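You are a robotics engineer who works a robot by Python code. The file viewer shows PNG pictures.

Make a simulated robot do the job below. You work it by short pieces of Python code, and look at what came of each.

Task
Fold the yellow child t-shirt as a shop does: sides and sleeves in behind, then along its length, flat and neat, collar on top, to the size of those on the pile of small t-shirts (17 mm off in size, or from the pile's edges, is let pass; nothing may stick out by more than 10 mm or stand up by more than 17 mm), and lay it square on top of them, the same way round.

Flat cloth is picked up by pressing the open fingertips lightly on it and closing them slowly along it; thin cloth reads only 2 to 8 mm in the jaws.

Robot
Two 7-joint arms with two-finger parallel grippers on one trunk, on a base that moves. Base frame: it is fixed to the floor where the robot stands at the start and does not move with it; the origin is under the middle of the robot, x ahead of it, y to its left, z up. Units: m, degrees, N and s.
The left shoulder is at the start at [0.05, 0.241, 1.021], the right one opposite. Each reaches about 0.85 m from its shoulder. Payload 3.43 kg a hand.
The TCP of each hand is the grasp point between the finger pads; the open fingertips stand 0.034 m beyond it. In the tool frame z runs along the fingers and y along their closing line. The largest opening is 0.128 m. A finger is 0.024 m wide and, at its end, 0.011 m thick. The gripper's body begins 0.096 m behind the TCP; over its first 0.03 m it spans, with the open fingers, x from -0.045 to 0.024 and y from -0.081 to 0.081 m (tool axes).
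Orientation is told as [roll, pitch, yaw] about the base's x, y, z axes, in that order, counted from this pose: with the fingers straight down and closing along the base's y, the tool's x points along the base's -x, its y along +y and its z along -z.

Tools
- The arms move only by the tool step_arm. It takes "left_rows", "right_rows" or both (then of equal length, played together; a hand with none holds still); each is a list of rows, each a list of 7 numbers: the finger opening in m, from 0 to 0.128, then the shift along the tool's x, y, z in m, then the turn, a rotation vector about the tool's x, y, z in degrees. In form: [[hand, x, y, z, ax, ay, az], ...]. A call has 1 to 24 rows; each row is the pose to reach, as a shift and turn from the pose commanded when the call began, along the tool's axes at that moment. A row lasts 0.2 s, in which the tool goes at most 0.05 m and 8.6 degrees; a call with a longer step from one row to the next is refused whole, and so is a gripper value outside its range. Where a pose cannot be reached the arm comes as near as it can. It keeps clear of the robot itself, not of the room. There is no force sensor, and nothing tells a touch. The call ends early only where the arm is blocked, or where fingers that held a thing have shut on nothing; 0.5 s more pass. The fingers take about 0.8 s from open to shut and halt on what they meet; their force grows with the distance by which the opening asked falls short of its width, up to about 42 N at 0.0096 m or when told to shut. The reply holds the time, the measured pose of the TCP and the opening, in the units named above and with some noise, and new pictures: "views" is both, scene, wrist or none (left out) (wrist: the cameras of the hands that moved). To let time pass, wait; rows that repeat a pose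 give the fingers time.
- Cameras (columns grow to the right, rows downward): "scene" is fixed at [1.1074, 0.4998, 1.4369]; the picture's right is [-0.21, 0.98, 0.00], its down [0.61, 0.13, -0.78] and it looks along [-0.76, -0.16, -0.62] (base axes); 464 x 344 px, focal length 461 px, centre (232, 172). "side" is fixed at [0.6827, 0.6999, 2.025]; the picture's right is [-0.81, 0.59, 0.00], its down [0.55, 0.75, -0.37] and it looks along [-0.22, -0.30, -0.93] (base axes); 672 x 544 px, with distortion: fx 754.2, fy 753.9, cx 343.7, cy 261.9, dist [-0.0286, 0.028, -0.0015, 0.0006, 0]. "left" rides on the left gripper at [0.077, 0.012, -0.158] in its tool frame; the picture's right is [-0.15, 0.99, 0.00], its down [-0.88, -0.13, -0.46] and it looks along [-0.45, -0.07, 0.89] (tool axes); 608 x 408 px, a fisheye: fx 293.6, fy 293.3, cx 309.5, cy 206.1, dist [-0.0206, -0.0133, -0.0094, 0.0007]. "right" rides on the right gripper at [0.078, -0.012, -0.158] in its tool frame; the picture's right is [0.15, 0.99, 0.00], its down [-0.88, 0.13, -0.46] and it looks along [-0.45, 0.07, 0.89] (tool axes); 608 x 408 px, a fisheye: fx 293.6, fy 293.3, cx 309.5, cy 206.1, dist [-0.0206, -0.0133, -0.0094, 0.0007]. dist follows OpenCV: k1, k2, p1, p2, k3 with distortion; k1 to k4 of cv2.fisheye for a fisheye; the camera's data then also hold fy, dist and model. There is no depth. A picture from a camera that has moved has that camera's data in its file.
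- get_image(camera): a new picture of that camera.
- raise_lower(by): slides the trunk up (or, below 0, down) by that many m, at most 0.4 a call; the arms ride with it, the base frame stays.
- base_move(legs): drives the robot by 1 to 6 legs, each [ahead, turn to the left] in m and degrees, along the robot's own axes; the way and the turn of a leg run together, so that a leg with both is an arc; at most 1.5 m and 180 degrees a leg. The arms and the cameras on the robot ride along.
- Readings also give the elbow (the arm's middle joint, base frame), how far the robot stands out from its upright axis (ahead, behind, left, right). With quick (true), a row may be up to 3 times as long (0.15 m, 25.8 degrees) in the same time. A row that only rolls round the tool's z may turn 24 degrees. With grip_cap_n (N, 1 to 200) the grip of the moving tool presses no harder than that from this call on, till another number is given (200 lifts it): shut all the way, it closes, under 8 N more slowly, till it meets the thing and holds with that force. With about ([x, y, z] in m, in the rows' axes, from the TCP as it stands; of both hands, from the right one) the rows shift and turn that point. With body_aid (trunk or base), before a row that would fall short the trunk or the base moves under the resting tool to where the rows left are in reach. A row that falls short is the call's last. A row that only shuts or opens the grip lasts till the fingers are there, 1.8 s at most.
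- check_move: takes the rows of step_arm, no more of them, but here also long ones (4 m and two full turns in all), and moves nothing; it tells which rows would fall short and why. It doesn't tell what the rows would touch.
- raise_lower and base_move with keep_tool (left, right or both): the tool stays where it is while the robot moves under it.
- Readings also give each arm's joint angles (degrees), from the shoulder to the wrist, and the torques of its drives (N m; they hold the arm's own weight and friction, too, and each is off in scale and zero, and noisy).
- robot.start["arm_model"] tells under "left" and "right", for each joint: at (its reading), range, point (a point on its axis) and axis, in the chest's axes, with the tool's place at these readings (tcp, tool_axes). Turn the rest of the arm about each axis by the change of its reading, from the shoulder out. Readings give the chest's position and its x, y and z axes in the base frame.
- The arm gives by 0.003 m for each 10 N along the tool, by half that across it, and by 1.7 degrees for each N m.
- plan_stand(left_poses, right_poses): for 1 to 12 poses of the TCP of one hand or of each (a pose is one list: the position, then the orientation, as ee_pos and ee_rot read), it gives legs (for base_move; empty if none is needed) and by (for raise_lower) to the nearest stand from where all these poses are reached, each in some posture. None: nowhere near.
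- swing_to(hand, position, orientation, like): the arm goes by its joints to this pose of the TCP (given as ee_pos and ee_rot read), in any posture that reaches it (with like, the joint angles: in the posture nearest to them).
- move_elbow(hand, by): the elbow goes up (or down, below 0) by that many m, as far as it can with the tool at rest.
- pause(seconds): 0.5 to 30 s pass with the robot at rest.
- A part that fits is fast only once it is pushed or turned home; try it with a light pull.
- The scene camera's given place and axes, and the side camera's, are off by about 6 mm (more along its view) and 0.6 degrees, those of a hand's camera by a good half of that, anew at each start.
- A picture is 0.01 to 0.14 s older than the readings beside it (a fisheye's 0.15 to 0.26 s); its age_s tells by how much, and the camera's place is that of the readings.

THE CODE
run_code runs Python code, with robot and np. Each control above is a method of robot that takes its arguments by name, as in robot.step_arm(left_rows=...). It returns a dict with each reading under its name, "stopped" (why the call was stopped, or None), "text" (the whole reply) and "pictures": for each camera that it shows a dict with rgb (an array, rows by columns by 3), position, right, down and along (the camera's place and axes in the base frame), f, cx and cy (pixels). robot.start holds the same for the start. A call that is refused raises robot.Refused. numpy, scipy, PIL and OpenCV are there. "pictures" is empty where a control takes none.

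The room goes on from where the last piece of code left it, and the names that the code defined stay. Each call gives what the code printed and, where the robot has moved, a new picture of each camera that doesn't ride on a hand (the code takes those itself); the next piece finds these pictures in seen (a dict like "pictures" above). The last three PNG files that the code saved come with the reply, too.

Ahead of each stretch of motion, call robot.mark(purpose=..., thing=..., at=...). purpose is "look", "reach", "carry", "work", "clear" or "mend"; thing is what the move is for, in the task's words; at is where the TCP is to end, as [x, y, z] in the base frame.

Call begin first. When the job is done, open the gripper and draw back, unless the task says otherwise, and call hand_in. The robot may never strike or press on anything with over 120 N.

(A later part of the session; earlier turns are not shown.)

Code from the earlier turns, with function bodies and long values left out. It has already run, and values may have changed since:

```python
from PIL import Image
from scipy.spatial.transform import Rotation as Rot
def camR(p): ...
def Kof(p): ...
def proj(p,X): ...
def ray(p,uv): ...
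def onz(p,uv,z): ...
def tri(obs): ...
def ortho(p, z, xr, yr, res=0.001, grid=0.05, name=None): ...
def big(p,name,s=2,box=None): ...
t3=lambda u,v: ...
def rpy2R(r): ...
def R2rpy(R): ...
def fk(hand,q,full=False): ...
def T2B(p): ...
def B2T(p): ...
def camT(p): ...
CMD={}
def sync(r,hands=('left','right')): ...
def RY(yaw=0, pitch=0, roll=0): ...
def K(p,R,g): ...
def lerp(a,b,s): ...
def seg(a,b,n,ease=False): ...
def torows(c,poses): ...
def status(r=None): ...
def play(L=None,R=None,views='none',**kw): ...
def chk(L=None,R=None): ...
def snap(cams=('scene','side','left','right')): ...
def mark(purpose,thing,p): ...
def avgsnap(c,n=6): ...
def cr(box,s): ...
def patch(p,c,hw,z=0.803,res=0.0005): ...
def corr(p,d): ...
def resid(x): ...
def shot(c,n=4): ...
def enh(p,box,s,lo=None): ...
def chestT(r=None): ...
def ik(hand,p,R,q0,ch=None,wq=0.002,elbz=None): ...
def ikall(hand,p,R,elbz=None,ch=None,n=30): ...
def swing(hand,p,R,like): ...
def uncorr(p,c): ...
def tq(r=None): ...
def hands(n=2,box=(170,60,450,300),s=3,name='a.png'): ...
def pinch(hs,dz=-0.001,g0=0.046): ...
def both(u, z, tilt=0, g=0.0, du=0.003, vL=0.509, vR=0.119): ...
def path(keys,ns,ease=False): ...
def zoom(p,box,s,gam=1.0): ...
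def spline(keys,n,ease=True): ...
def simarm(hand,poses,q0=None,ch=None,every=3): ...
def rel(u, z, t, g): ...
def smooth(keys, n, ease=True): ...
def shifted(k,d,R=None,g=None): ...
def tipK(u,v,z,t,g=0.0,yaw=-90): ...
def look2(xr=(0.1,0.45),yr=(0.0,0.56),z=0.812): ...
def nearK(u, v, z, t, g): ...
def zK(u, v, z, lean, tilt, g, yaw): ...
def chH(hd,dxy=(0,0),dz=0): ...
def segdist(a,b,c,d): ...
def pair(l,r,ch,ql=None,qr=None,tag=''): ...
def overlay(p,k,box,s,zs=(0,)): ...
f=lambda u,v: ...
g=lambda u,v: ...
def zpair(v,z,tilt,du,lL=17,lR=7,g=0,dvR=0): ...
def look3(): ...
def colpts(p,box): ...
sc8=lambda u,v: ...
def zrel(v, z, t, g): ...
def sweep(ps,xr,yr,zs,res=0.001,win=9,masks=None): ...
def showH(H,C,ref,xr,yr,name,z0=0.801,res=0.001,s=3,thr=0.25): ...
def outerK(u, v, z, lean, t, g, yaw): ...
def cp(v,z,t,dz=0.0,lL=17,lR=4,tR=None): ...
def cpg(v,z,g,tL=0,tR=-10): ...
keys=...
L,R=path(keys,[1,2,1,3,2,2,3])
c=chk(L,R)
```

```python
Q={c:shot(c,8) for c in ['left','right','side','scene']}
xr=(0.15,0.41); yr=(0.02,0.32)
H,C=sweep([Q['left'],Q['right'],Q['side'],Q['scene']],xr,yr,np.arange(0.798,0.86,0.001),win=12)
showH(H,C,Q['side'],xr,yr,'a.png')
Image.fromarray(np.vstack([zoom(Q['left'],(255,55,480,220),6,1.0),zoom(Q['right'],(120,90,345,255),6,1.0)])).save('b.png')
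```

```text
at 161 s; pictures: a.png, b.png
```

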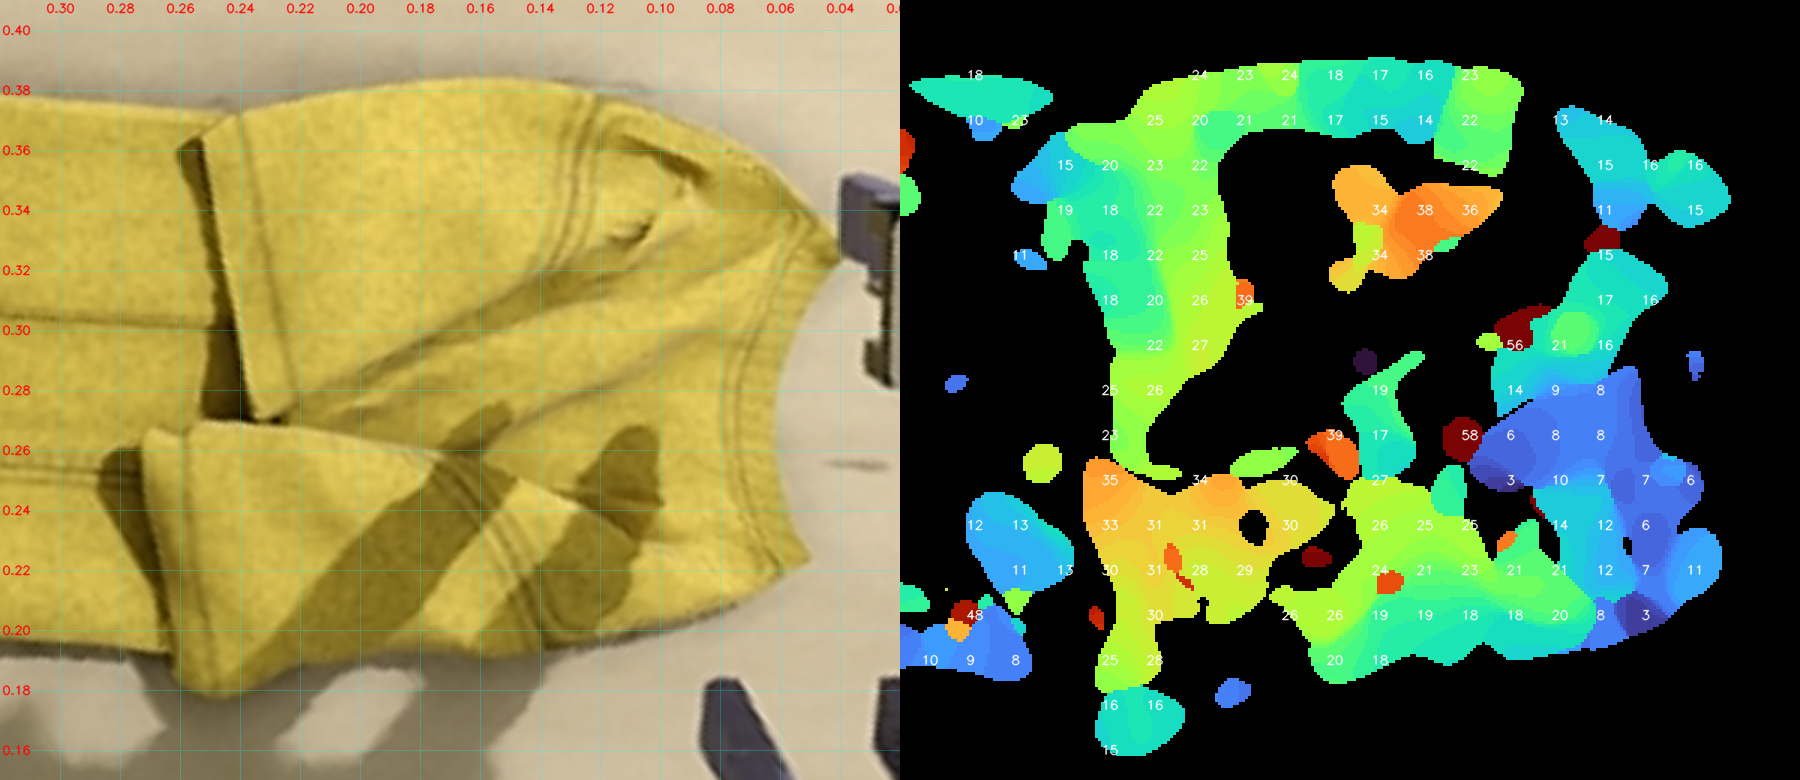

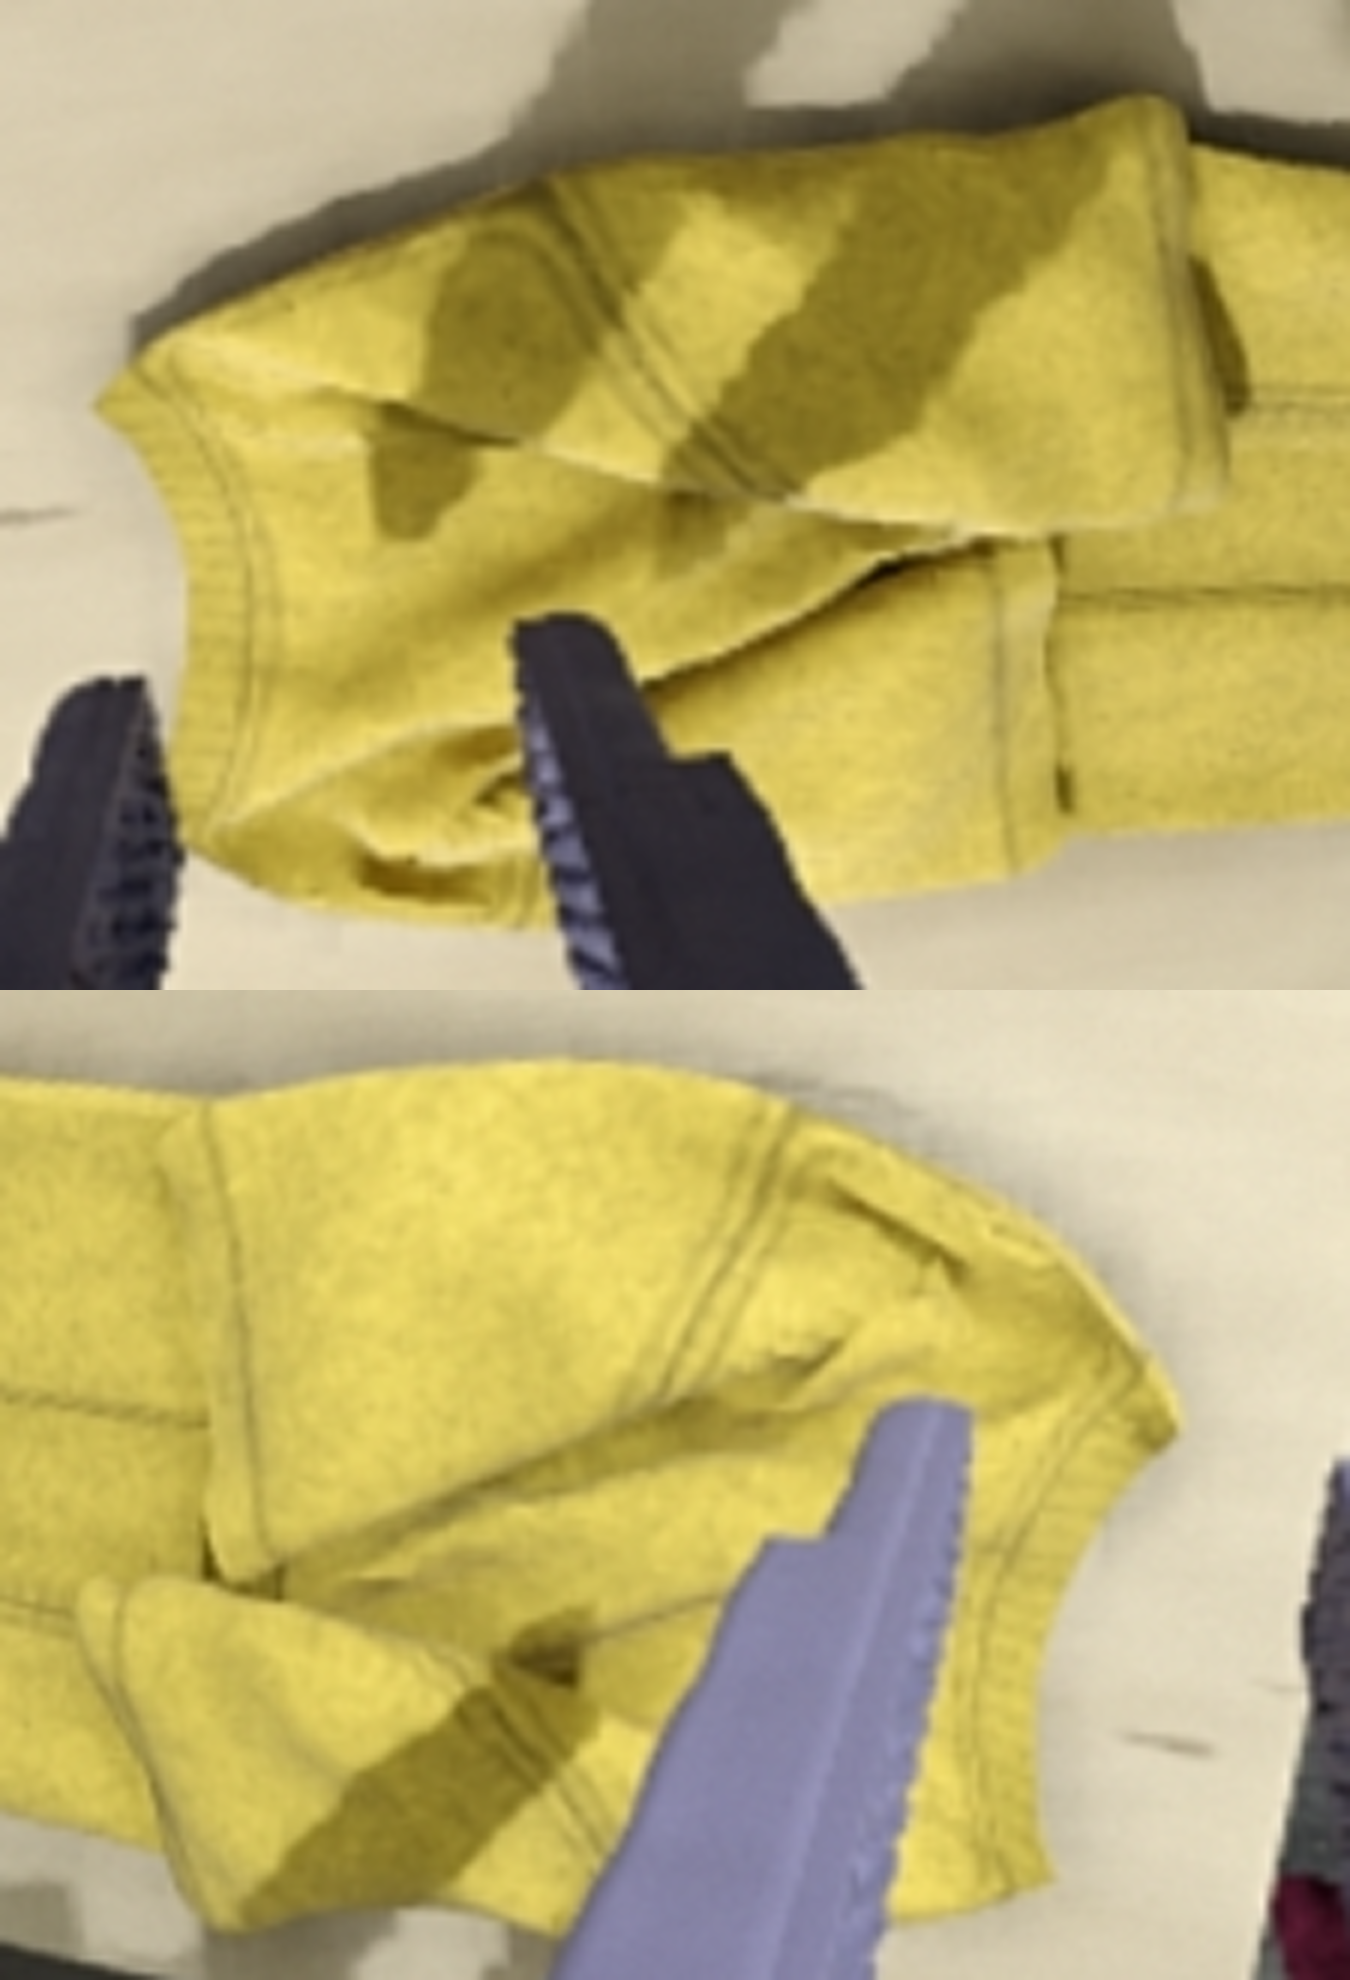

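```python
status()
def wK(u,v,z,yaw,wu,wv,g=0.0):
    # fingertip centre; hand yawed, then leaned so that the wrist goes wu deg toward +u and wv deg toward +v
    a=np.radians([-wv,wu,0.0]); R=Rot.from_rotvec(a).as_matrix()@RY(yaw)
    return K(np.array([u,v,z])-R[:,2]*0.034,R,g)
print(wK(0,0,0,0,20,0)['p'],wK(0,0,0,0,0,20)['p'])
Ls=[wK(0.2,0.275,0.87,0,-10,28,0.045),wK(0.198,0.255,0.83,0,-10,28),wK(0.15,0.22,0.90,30,-5,28),wK(0.095,0.16,0.93,55,8,28),wK(0.09,0.15,0.90,55,12,30),wK(0.19,0.15,0.95,75,0,30),wK(0.28,0.15,0.89,85,8,22),wK(0.345,0.15,0.83,95,15,15)]
Rs=[wK(0.372,0.215,0.87,90,0,0,0.05),wK(0.372,0.215,0.815,90,0,0),wK(0.42,0.18,0.90,80,-8,-15),wK(0.46,0.135,0.925,70,-15,-25),wK(0.46,0.135,0.90,70,-15,-25),wK(0.37,0.13,0.93,90,0,-32),wK(0.29,0.125,0.88,110,-8,-28),wK(0.235,0.12,0.825,125,-12,-20)]
simarm('left',Ls,every=1); simarm('right',Rs,every=1)
L,R=path(list(zip(Ls[:5],Rs[:5])),[4,2,3,3,1]); c=chk(L,R)
R2=R+Rs[5:]; L2=L+[L[-1]]*3; c=chk(L2,R2)
```

```text
left T [0.1903 0.0901 0.9827] err [0.3 0.1 0.2] rpy [ -0.1 -16.9   0.2] w 0.0399 q [95.9, -7.5, -92.1, 90.6, 79.6, -92.0, 107.1] elb [0.1887 0.3827 1.222 ]
right T [0.3473 0.0495 0.9841] err [-0.3 -0.5  0.2] rpy [ -0.1   3.9 179.8] w 0.0399 q [104.8, 21.8, -109.1, 74.7, -75.5, 78.1, 40.9] elb [ 0.0917 -0.1282  1.261 ]
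t 160.6 base T [-0.1874  0.2601] -9.1 chest z 1.1913 out [0.65, 0.28, 0.3, 0.41] stopped None
[0.0116 0.     0.0319] [0.     0.0116 0.0319]
left 0 [0.194 0.291 0.9  ] [ 79.  54. -98. 132.  63. -54.  93.] 0.0 elb [0.13 0.7  1.15] wr [0.15 0.4  1.1 ]
left 1 [0.192 0.271 0.86 ] [  74.   49. -100.  128.   55.  -52.   96.] 0.0 elb [0.14 0.67 1.13] wr [0.15 0.38 1.06]
left 2 [0.147 0.236 0.93 ] [ 78.  43. -90. 134.  67. -64. 133.] 0.0 elb [0.16 0.65 1.14] wr [0.13 0.35 1.14]
left 3 [0.1   0.176 0.96 ] [ 79.  29. -84. 127.  82. -67. 160.] 0.0 elb [0.19 0.58 1.14] wr [0.13 0.29 1.17]
left 4 [0.097 0.167 0.929] [ 73.  30. -86. 123.  81. -62. 155.] 0.0 elb [0.18 0.58 1.11] wr [0.14 0.28 1.13]
left 5 [0.19  0.167 0.979] [ 81.  30. -81. 116.  82. -67. 169.] 0.0 elb [0.19 0.58 1.15] wr [0.19 0.29 1.18]
left 6 [0.285 0.163 0.921] [ 77.  20. -81.  83.  93. -74. 154.] 0.0 elb [0.2  0.53 1.13] wr [0.32 0.25 1.14]
left 7 [0.354 0.159 0.862] [ 76.  -1. -82.  36.  96. -84. 139.] 0.0 elb [0.19 0.42 1.12] wr [0.41 0.22 1.08]
right 0 [0.372 0.215 0.904] [  93.  -11. -114.   40.  -69.   77.  130.] 0.0 elb [0.13 0.04 1.2 ] wr [0.37 0.21 1.14]
right 1 [0.372 0.215 0.849] [  87.  -13. -116.   35.  -71.   73.  127.] 0.0 elb [0.13 0.05 1.17] wr [0.37 0.21 1.08]
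right 2 [0.415 0.171 0.933] [  94.    5. -108.   51.  -67.   64.  132.] 0.0 elb [ 0.13 -0.04  1.21] wr [0.38 0.11 1.16]
right 3 [0.451 0.121 0.955] [  92.   14. -103.   50.  -62.   58.  130.] 0.0 elb [ 0.12 -0.09  1.2 ] wr [0.39 0.02 1.16]
right 4 [0.451 0.121 0.93 ] [  90.   14. -103.   49.  -63.   56.  129.] 0.0 elb [ 0.12 -0.09  1.19] wr [0.39 0.02 1.14]
right 5 [0.37  0.112 0.959] [ 90.  23. -98.  60. -56.  70. 111.] 0.0 elb [ 0.1  -0.14  1.19] wr [ 0.37 -0.01  1.16]
right 6 [0.285 0.109 0.91 ] [  89.   39. -103.   96.  -76.   52.  111.] 0.0 elb [ 0.04 -0.21  1.18] wr [ 0.25 -0.    1.12]
right 7 [0.228 0.108 0.856] [  87.   42. -109.  112. -102.   48.  119.] 0.0 elb [ 0.03 -0.22  1.17] wr [0.18 0.03 1.07]
every row is in reach
every row is in reach
at 161 s; pictures: scene, side
```

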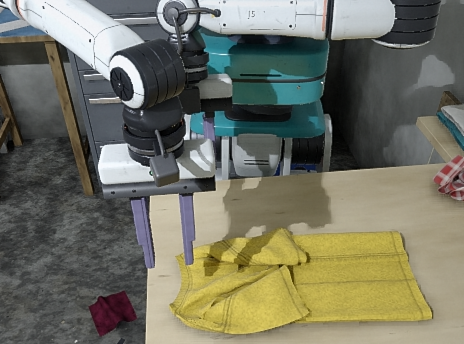

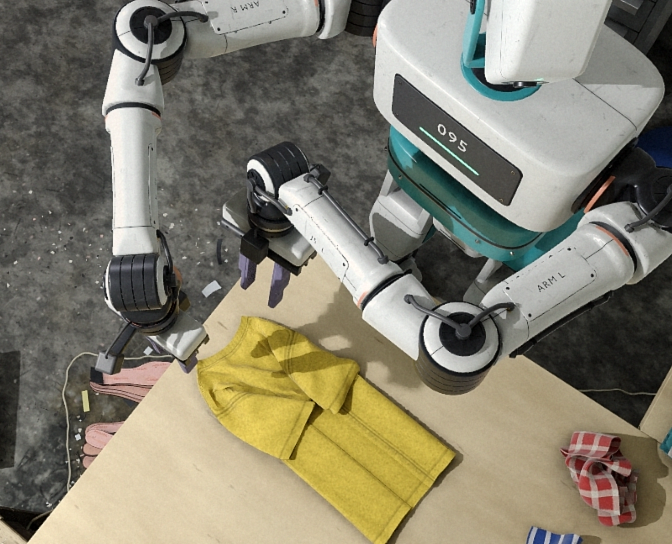

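```python
hl=wK(0.198,0.275,0.868,0,-6,28,0.05); hr=wK(0.374,0.215,0.868,90,-4,0,0.05)
L=seg(CMD['left'],hl,12,True); R=seg(CMD['right'],hr,12,False)
c=chk(L,R)
if 'every row is in reach' in c['text']:
    mark('reach','yellow t-shirt sleeves',hl['p'])
    r=play(L,R); status()
    Q1={c:shot(c,8) for c in ['left','right','side','scene']}
    Image.fromarray(np.hstack([zoom(Q1['left'],(140,30,480,290),3,0.9),zoom(Q1['right'],(140,30,480,290),3,0.9)])).save('b.png')
    big(Q1['scene'],'a.png',6,(160,190,380,344))
    H,C=sweep([Q['left'],Q['right'],Q['side'],Q['scene'],Q1['left'],Q1['right']],(0.15,0.41),(0.10,0.34),np.arange(0.798,0.85,0.001),win=10)
    showH(H,C,Q['side'],(0.15,0.41),(0.10,0.34),'c.png',thr=0.15)
```

```text
every row is in reach
left T [0.194  0.2908 0.8982] err [-0.6 -0.2  0.4] rpy [-28.   -5.7   1.5] w 0.0498 q [76.9, 54.1, -94.1, 129.2, 70.5, -55.3, 86.7] elb [0.1259 0.6964 1.144 ]
right T [0.3713 0.2148 0.9019] err [-0.4 -0.2 -0. ] rpy [-3.8  0.  90. ] w 0.0502 q [95.0, -7.8, -114.2, 49.2, -72.2, 72.2, 135.1] elb [0.1342 0.0253 1.209 ]
t 163.4 base T [-0.1874  0.2601] -9.1 chest z 1.1907 out [0.62, 0.28, 0.54, 0.3] stopped None
at 163 s; pictures: scene, side, a.png, c.png
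```

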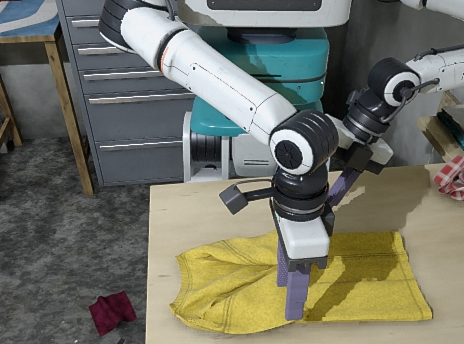

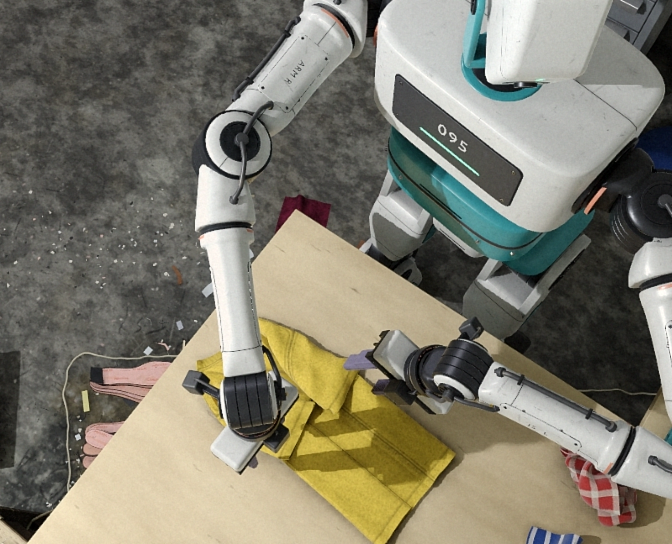

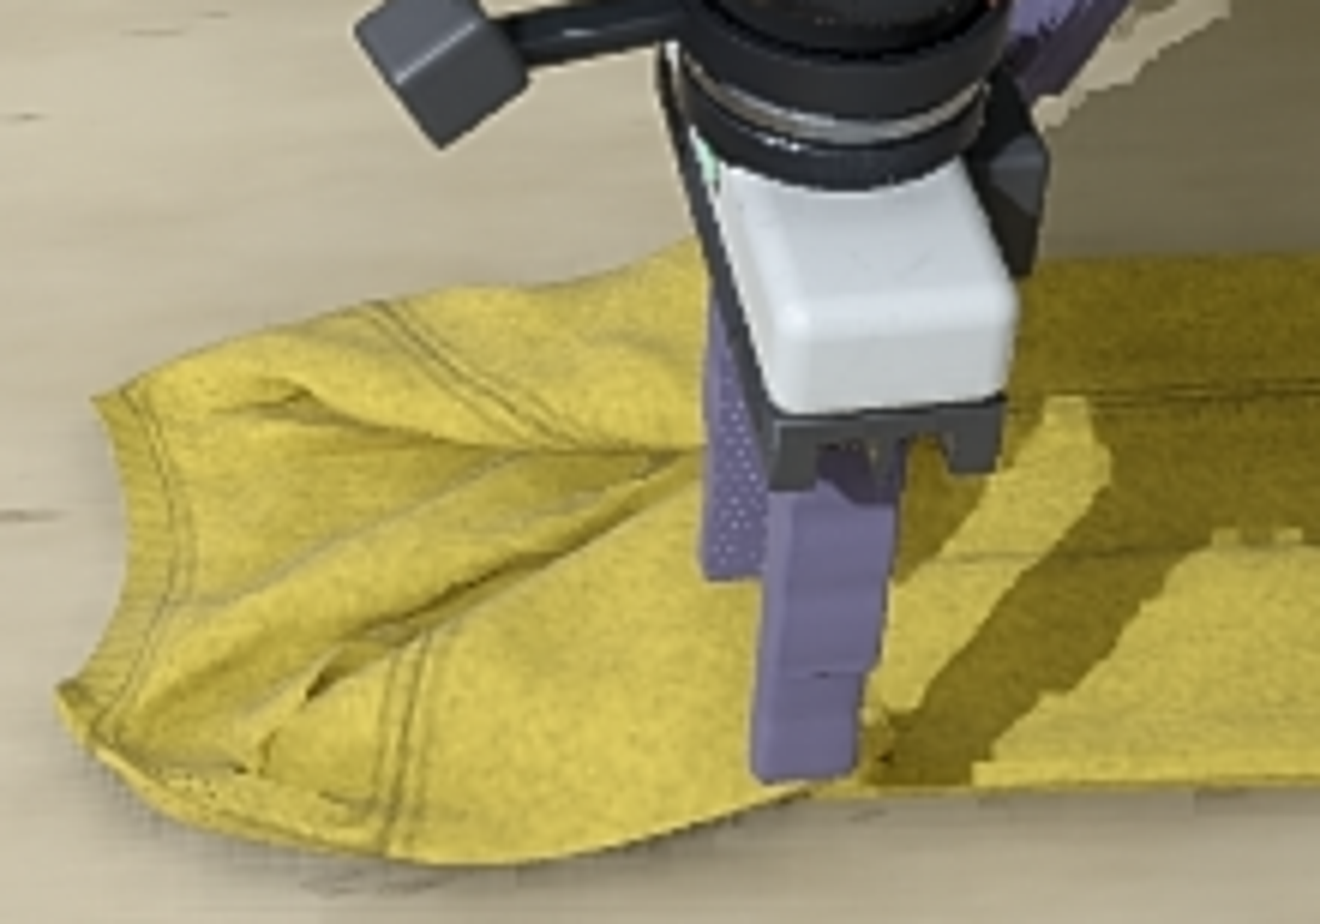

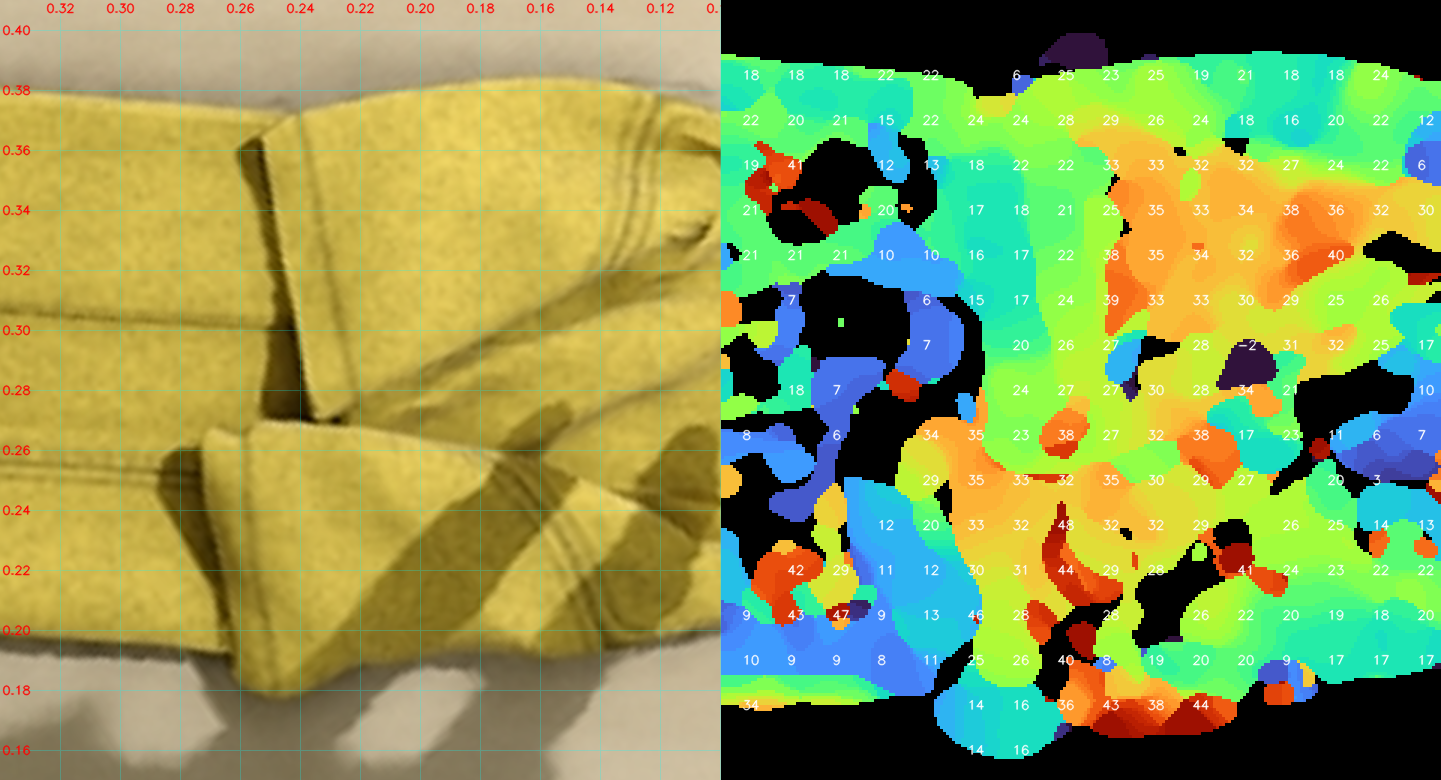

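```python
Image.fromarray(np.hstack([zoom(Q1['left'],(140,30,480,290),3,0.7),zoom(Q1['right'],(140,30,480,290),3,0.8)])).save('b.png')
a=ortho(Q1['left'],0.825,(0.15,0.30),(0.18,0.33),res=0.0002,grid=0.01); b=ortho(Q1['right'],0.822,(0.28,0.43),(0.15,0.30),res=0.0002,grid=0.01)
n=min(a.shape[0],b.shape[0])
Image.fromarray(np.hstack([(255*(a[:n]/255.)**0.7).astype(np.uint8),b[:n]])).save('a.png')
print(Q1['left']['position'],Q1['right']['position'])
```

```text
[0.1013 0.3708 1.0261] [0.3754 0.1421 1.0625]
at 163 s; pictures: a.png
```

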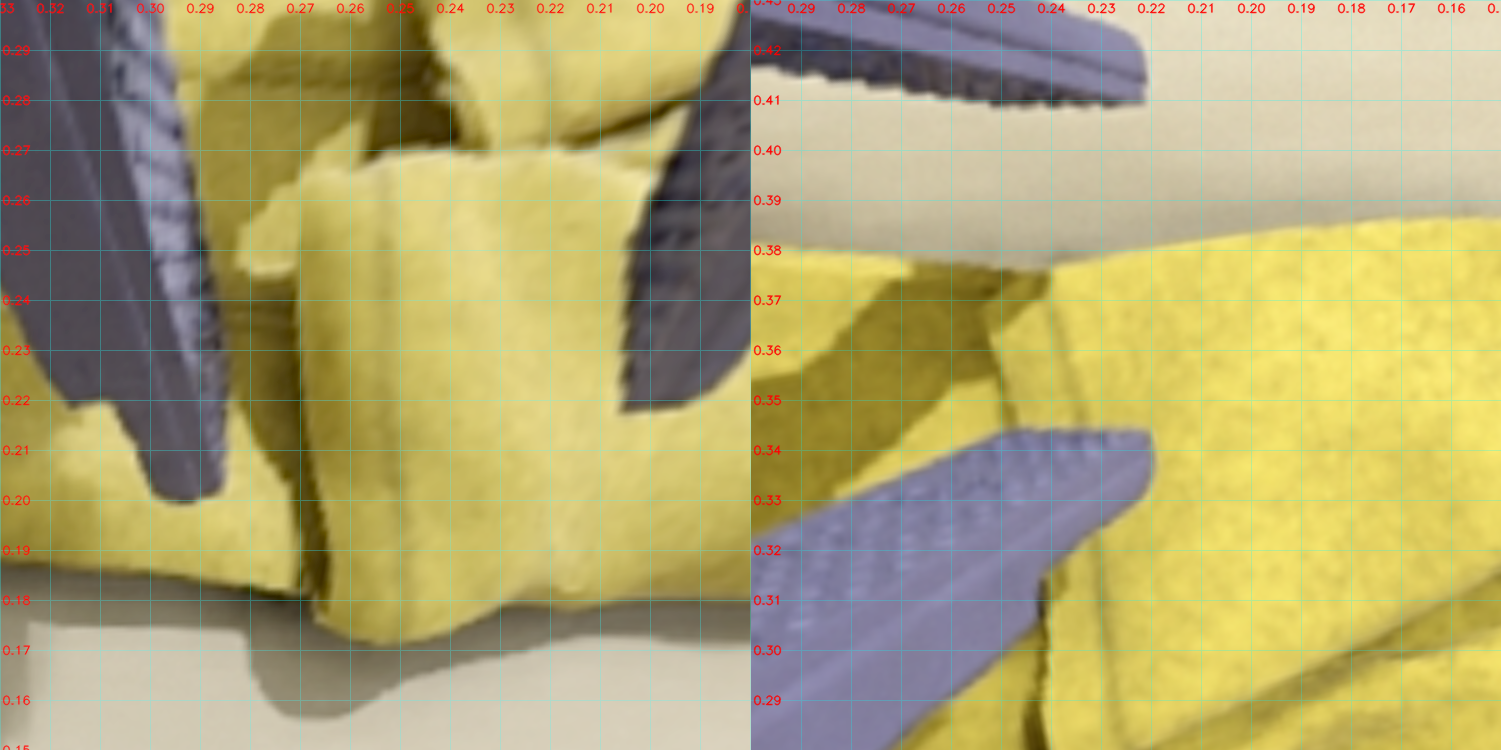

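```python
def fin(pt,yaw,wu,wv,g,sg):
    # pose with the inner tip edge of the finger on the tool's sg*y side at pt
    k=wK(0,0,0,yaw,wu,wv,g); return K(k['p']+np.array(pt)-sg*k['R'][:,1]*g/2,k['R'],g)
def lowest(k):
    return min((k['p']+k['R']@[sx*0.012,sg*(k['g']/2+t),0.034])[2] for sx in(-1,1) for sg in(-1,1) for t in(0,0.011))
l0=fin((0.198,0.281,0.8165),0,-4,22,0.046,1)
print(l0['R'][:,1], lowest(l0))
ls=[fin((0.198,0.281-0.031*s,0.8165+0.001*s),0,-4,22,0.046*(1-s),1) for s in np.linspace(0,1,7)[1:]]
r0=fin((0.394,0.216,0.812),90,5,0,0.044,-1); print(r0['R'][:,1],lowest(r0))
rs=[fin((0.394-0.024*s,0.216,0.812+0.004*s),90,5,0,0.044*(1-s),-1) for s in np.linspace(0,1,7)[1:]]
L=seg(CMD['left'],l0,4,True)+ls+[ls[-1]]*2; R=seg(CMD['right'],r0,4,True)+rs+[rs[-1]]*2
L2=seg(L[-1],shifted(L[-1],[-0.012,-0.012,0.04]),3,True); R2=seg(R[-1],wK(0.382,0.205,0.856,88,-2,-4),3,True)
c=chk(L+L2,R+R2)
if 'every row is in reach' in c['text']:
    mark('mend','yellow t-shirt sleeves: pinch their edges',L[-1]['p'])
    r=play(L+L2,R+R2); status()
    Q2={c:shot(c,4) for c in ['left','right','side','scene']}
    Image.fromarray(np.hstack([zoom(Q2['left'],(140,30,480,290),3,0.7),zoom(Q2['right'],(140,30,480,290),3,0.8)])).save('b.png')
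    big(Q2['scene'],'a.png',6,(160,190,380,344))
```

```text
[ 0.0132  0.9272 -0.3743] 0.8115660541914103
[-0.9962  0.      0.0872] 0.8110412868297758
right hand would fall short: row 4, 5, 6, 7, 8, 9, 10, 11, 12 (row 4: the arm would meet the robot's body; short by 0.013 m and 2.0 degrees; another posture of the arm reaches the last pose; with body_aid the robot looks for a place from which the rows are in reach)
at 163 s; pictures: scene, side
```

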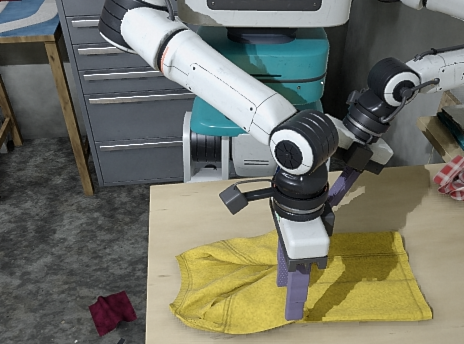

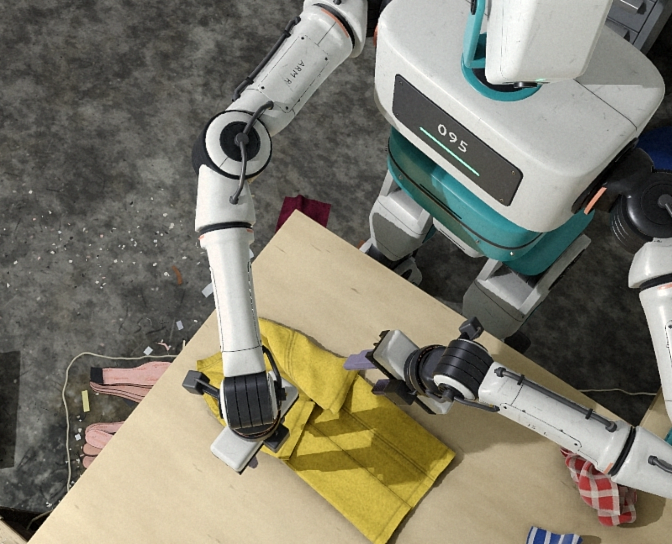

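```python
r0=fin((0.394,0.216,0.8135),90,1,-5,0.044,-1); print(lowest(r0))
rs=[fin((0.394-0.024*s,0.216,0.8135+0.003*s),90,1,-5,0.044*(1-s),-1) for s in np.linspace(0,1,7)[1:]]
R=seg(CMD['right'],r0,4,True)+rs+[rs[-1]]*2
R2=seg(R[-1],wK(0.382,0.205,0.856,88,-2,-8),3,True)
c=chk(L+L2,R+R2)
if 'every row is in reach' in c['text']:
    mark('mend','yellow t-shirt sleeves: pinch their edges',L[-1]['p'])
    r=play(L+L2,R+R2); status()
    Q2={c:shot(c,4) for c in ['left','right','side','scene']}
    Image.fromarray(np.hstack([zoom(Q2['left'],(140,30,480,290),3,0.7),zoom(Q2['right'],(140,30,480,290),3,0.8)])).save('b2.png')
    big(Q2['scene'],'a.png',6,(160,190,380,344))
```

```text
0.8122624513169548
every row is in reach
left T [0.1833 0.2513 0.8891] err [-0.3  0.6  0.2] rpy [-21.9  -4.    0.9] w 0.0 q [79.0, 41.0, -95.6, 124.8, 69.7, -62.9, 95.7] elb [0.1674 0.638  1.142 ]
right T [0.3805 0.2007 0.8899] err [-0.3  0.4  0.3] rpy [-1.7 -7.9 88. ] w 0.0023 q [91.5, -2.8, -110.7, 47.7, -69.4, 69.4, 129.9] elb [ 0.1344 -0.0022  1.192 ]
t 166.9 base T [-0.1874  0.2601] -9.1 chest z 1.191 out [0.64, 0.28, 0.49, 0.3] stopped None
at 167 s; pictures: scene, side, a.png
```

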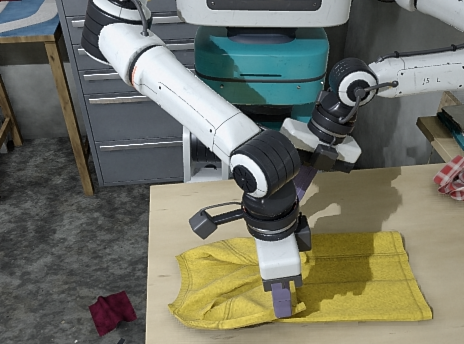

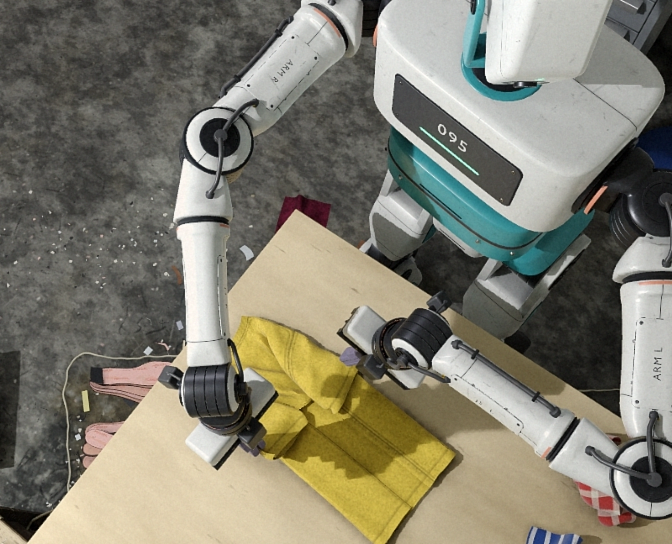

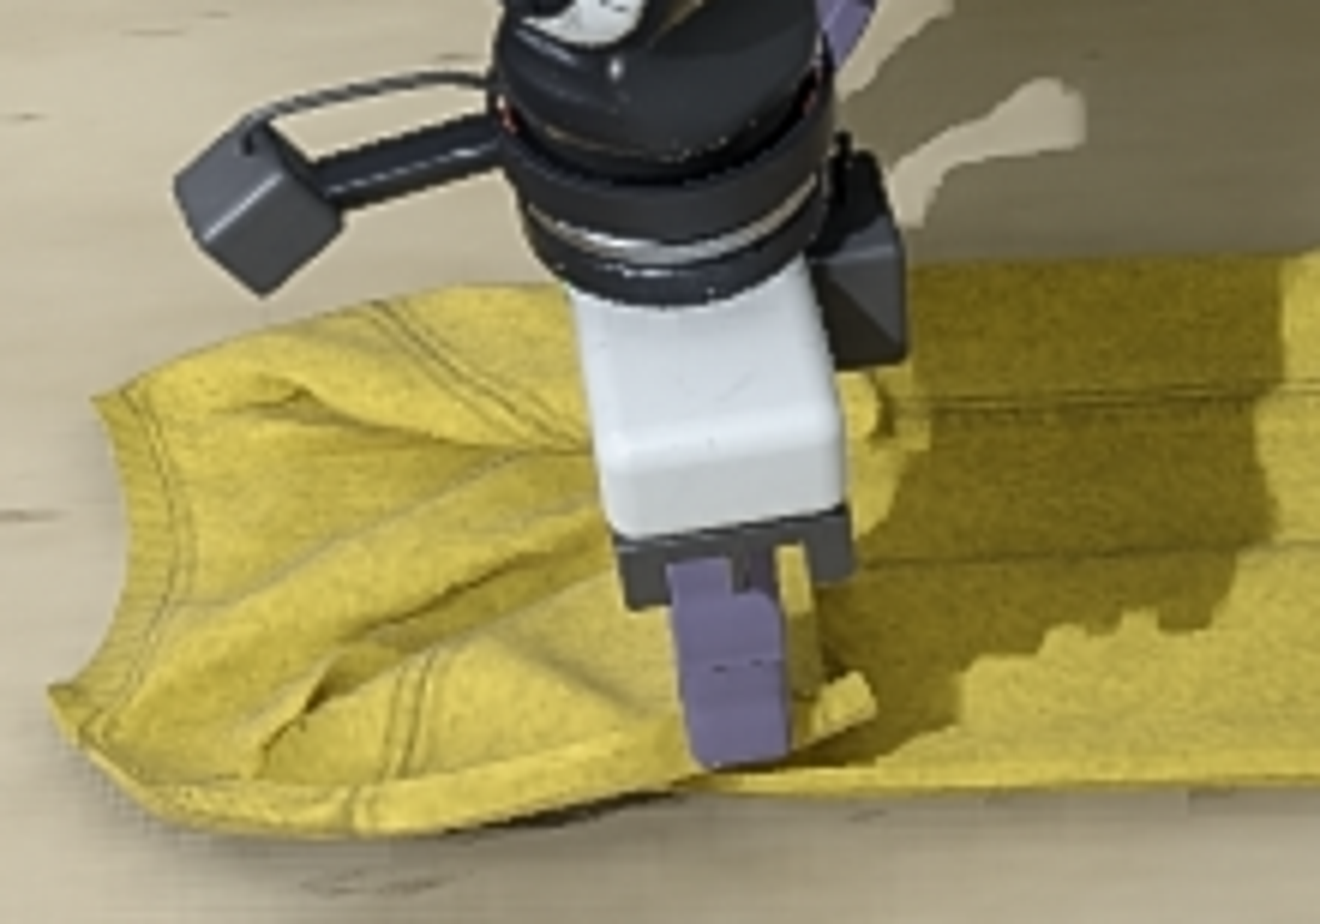

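```python
Image.fromarray(np.hstack([zoom(Q2['left'],(160,30,460,290),3,0.7),zoom(Q2['right'],(160,30,460,290),3,0.8)])).save('b.png')
H,C=sweep([Q1['left'],Q2['left'],Q2['side'],Q['left']],(0.15,0.30),(0.16,0.32),np.arange(0.798,0.85,0.001),win=8)
showH(H,C,Q2['left'],(0.15,0.30),(0.16,0.32),'c.png',thr=0.15,s=5)
```

```text
at 167 s; pictures: b.png, c.png
```

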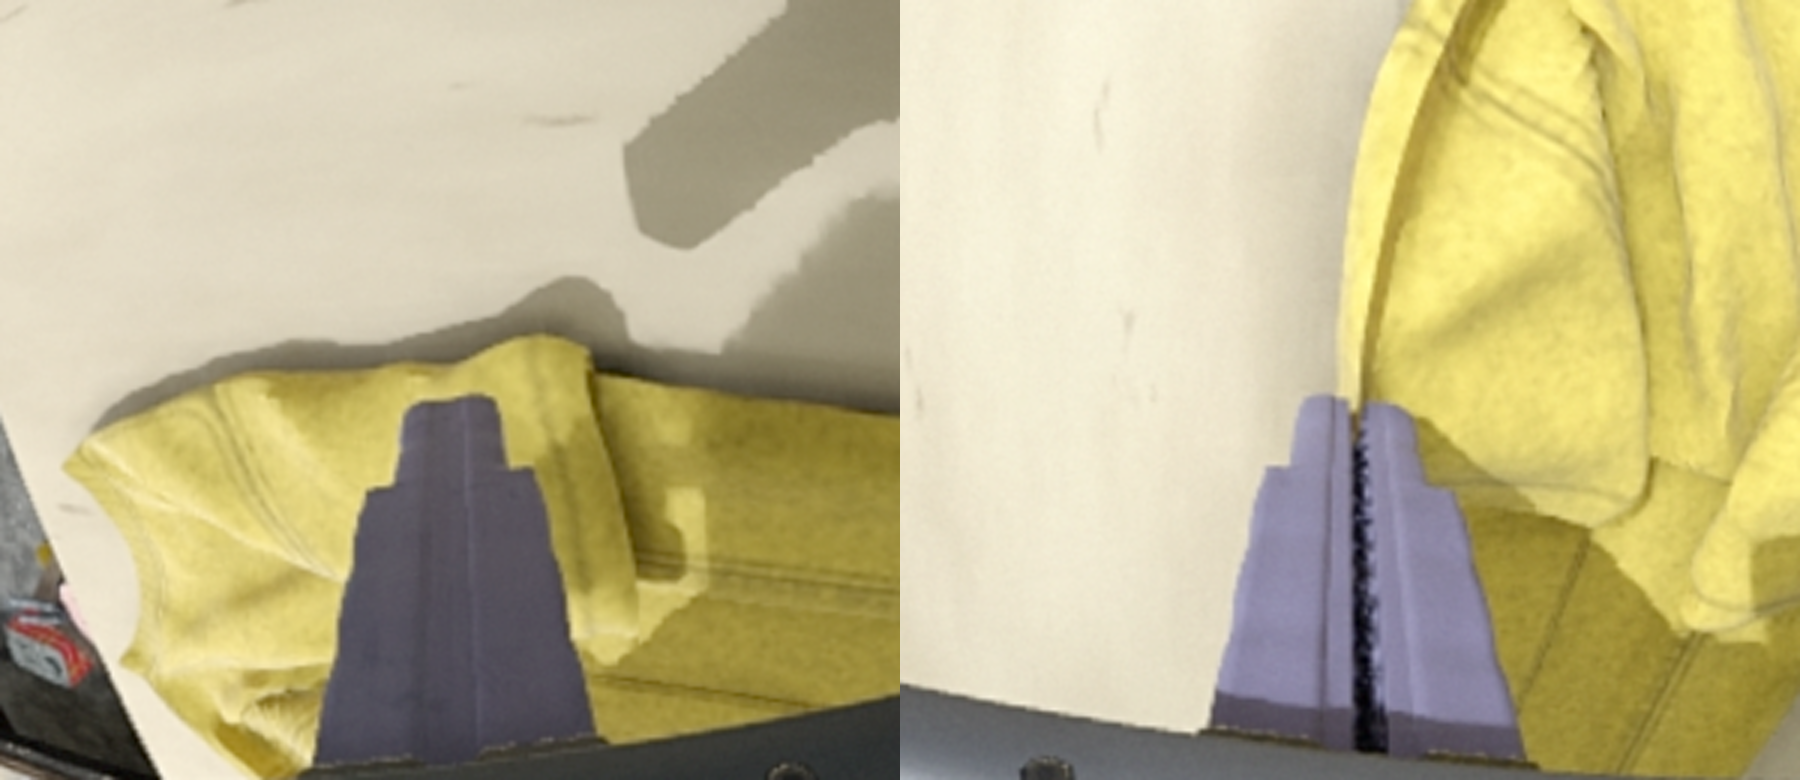

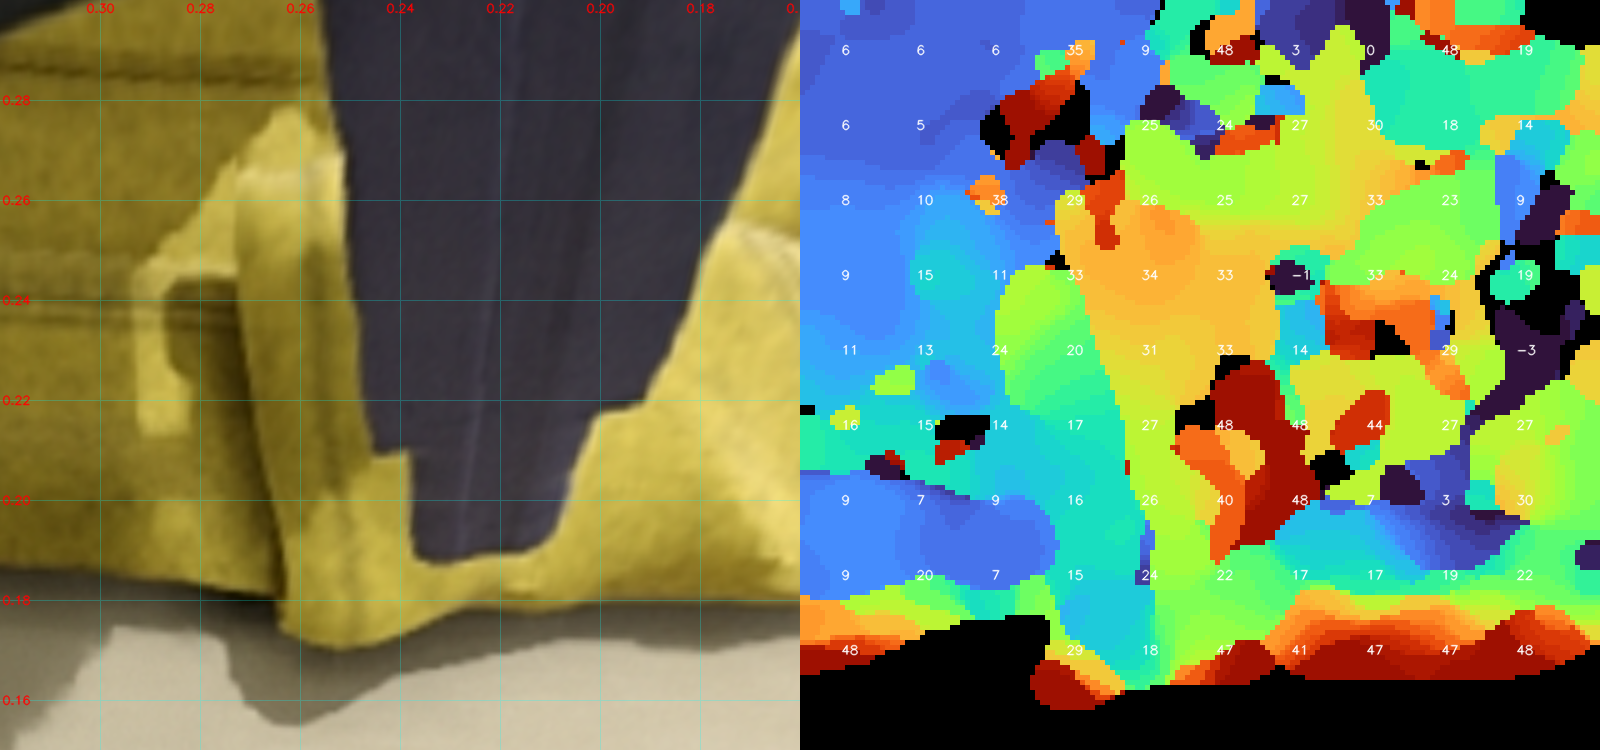

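```python
pts=spline([[0.167,0.273,0.8075,0.052],[0.181,0.259,0.8095,0.026],[0.195,0.245,0.8165,0.0]],7,ease=False)
l0=fin((0.167,0.273,0.8075),45,-14,14,0.052,1); print(lowest(l0))
ls=[fin(p[:3],45,-14,14,max(0,p[3]),1) for p in pts]
mid=fin((0.162,0.278,0.84),38,-13,15,0.052,1)
L=seg(CMD['left'],mid,5)+seg(mid,l0,3,True)+ls+[ls[-1]]*2
L2=seg(L[-1],shifted(L[-1],[-0.014,-0.012,0.04]),3,True)
c=chk(L+L2)
if 'every row is in reach' in c['text']:
    mark('mend','yellow t-shirt: pinch the near sleeve corner',L[-1]['p'])
    r=play(L+L2); status()
    Q2={c:shot(c,4) for c in ['left','right','side','scene']}
    Image.fromarray(np.hstack([zoom(Q2['left'],(160,30,460,290),3,0.7),zoom(Q2['right'],(160,30,460,290),3,0.8)])).save('b.png')
    big(Q2['side'],'a.png',4,(180,280,460,500))
```

```text
0.8037740653432829
every row is in reach
left T [0.1727 0.2408 0.8885] err [-0.1 -0.3  0. ] rpy [-19.7   0.   45.1] w 0.0026 q [73.4, 31.2, -91.5, 128.5, 55.3, -81.7, 152.5] elb [0.1817 0.5899 1.112 ]
right T [0.3802 0.2005 0.8896] err [-0.6  0.2 -0. ] rpy [-1.7 -7.9 88. ] w 0.0023 q [91.5, -2.7, -110.8, 47.9, -69.4, 69.3, 130.0] elb [ 0.1344 -0.0022  1.192 ]
t 171.5 base T [-0.1874  0.2601] -9.1 chest z 1.1907 out [0.64, 0.28, 0.44, 0.3] stopped None
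at 172 s; pictures: scene, side, b.png, a.png
```

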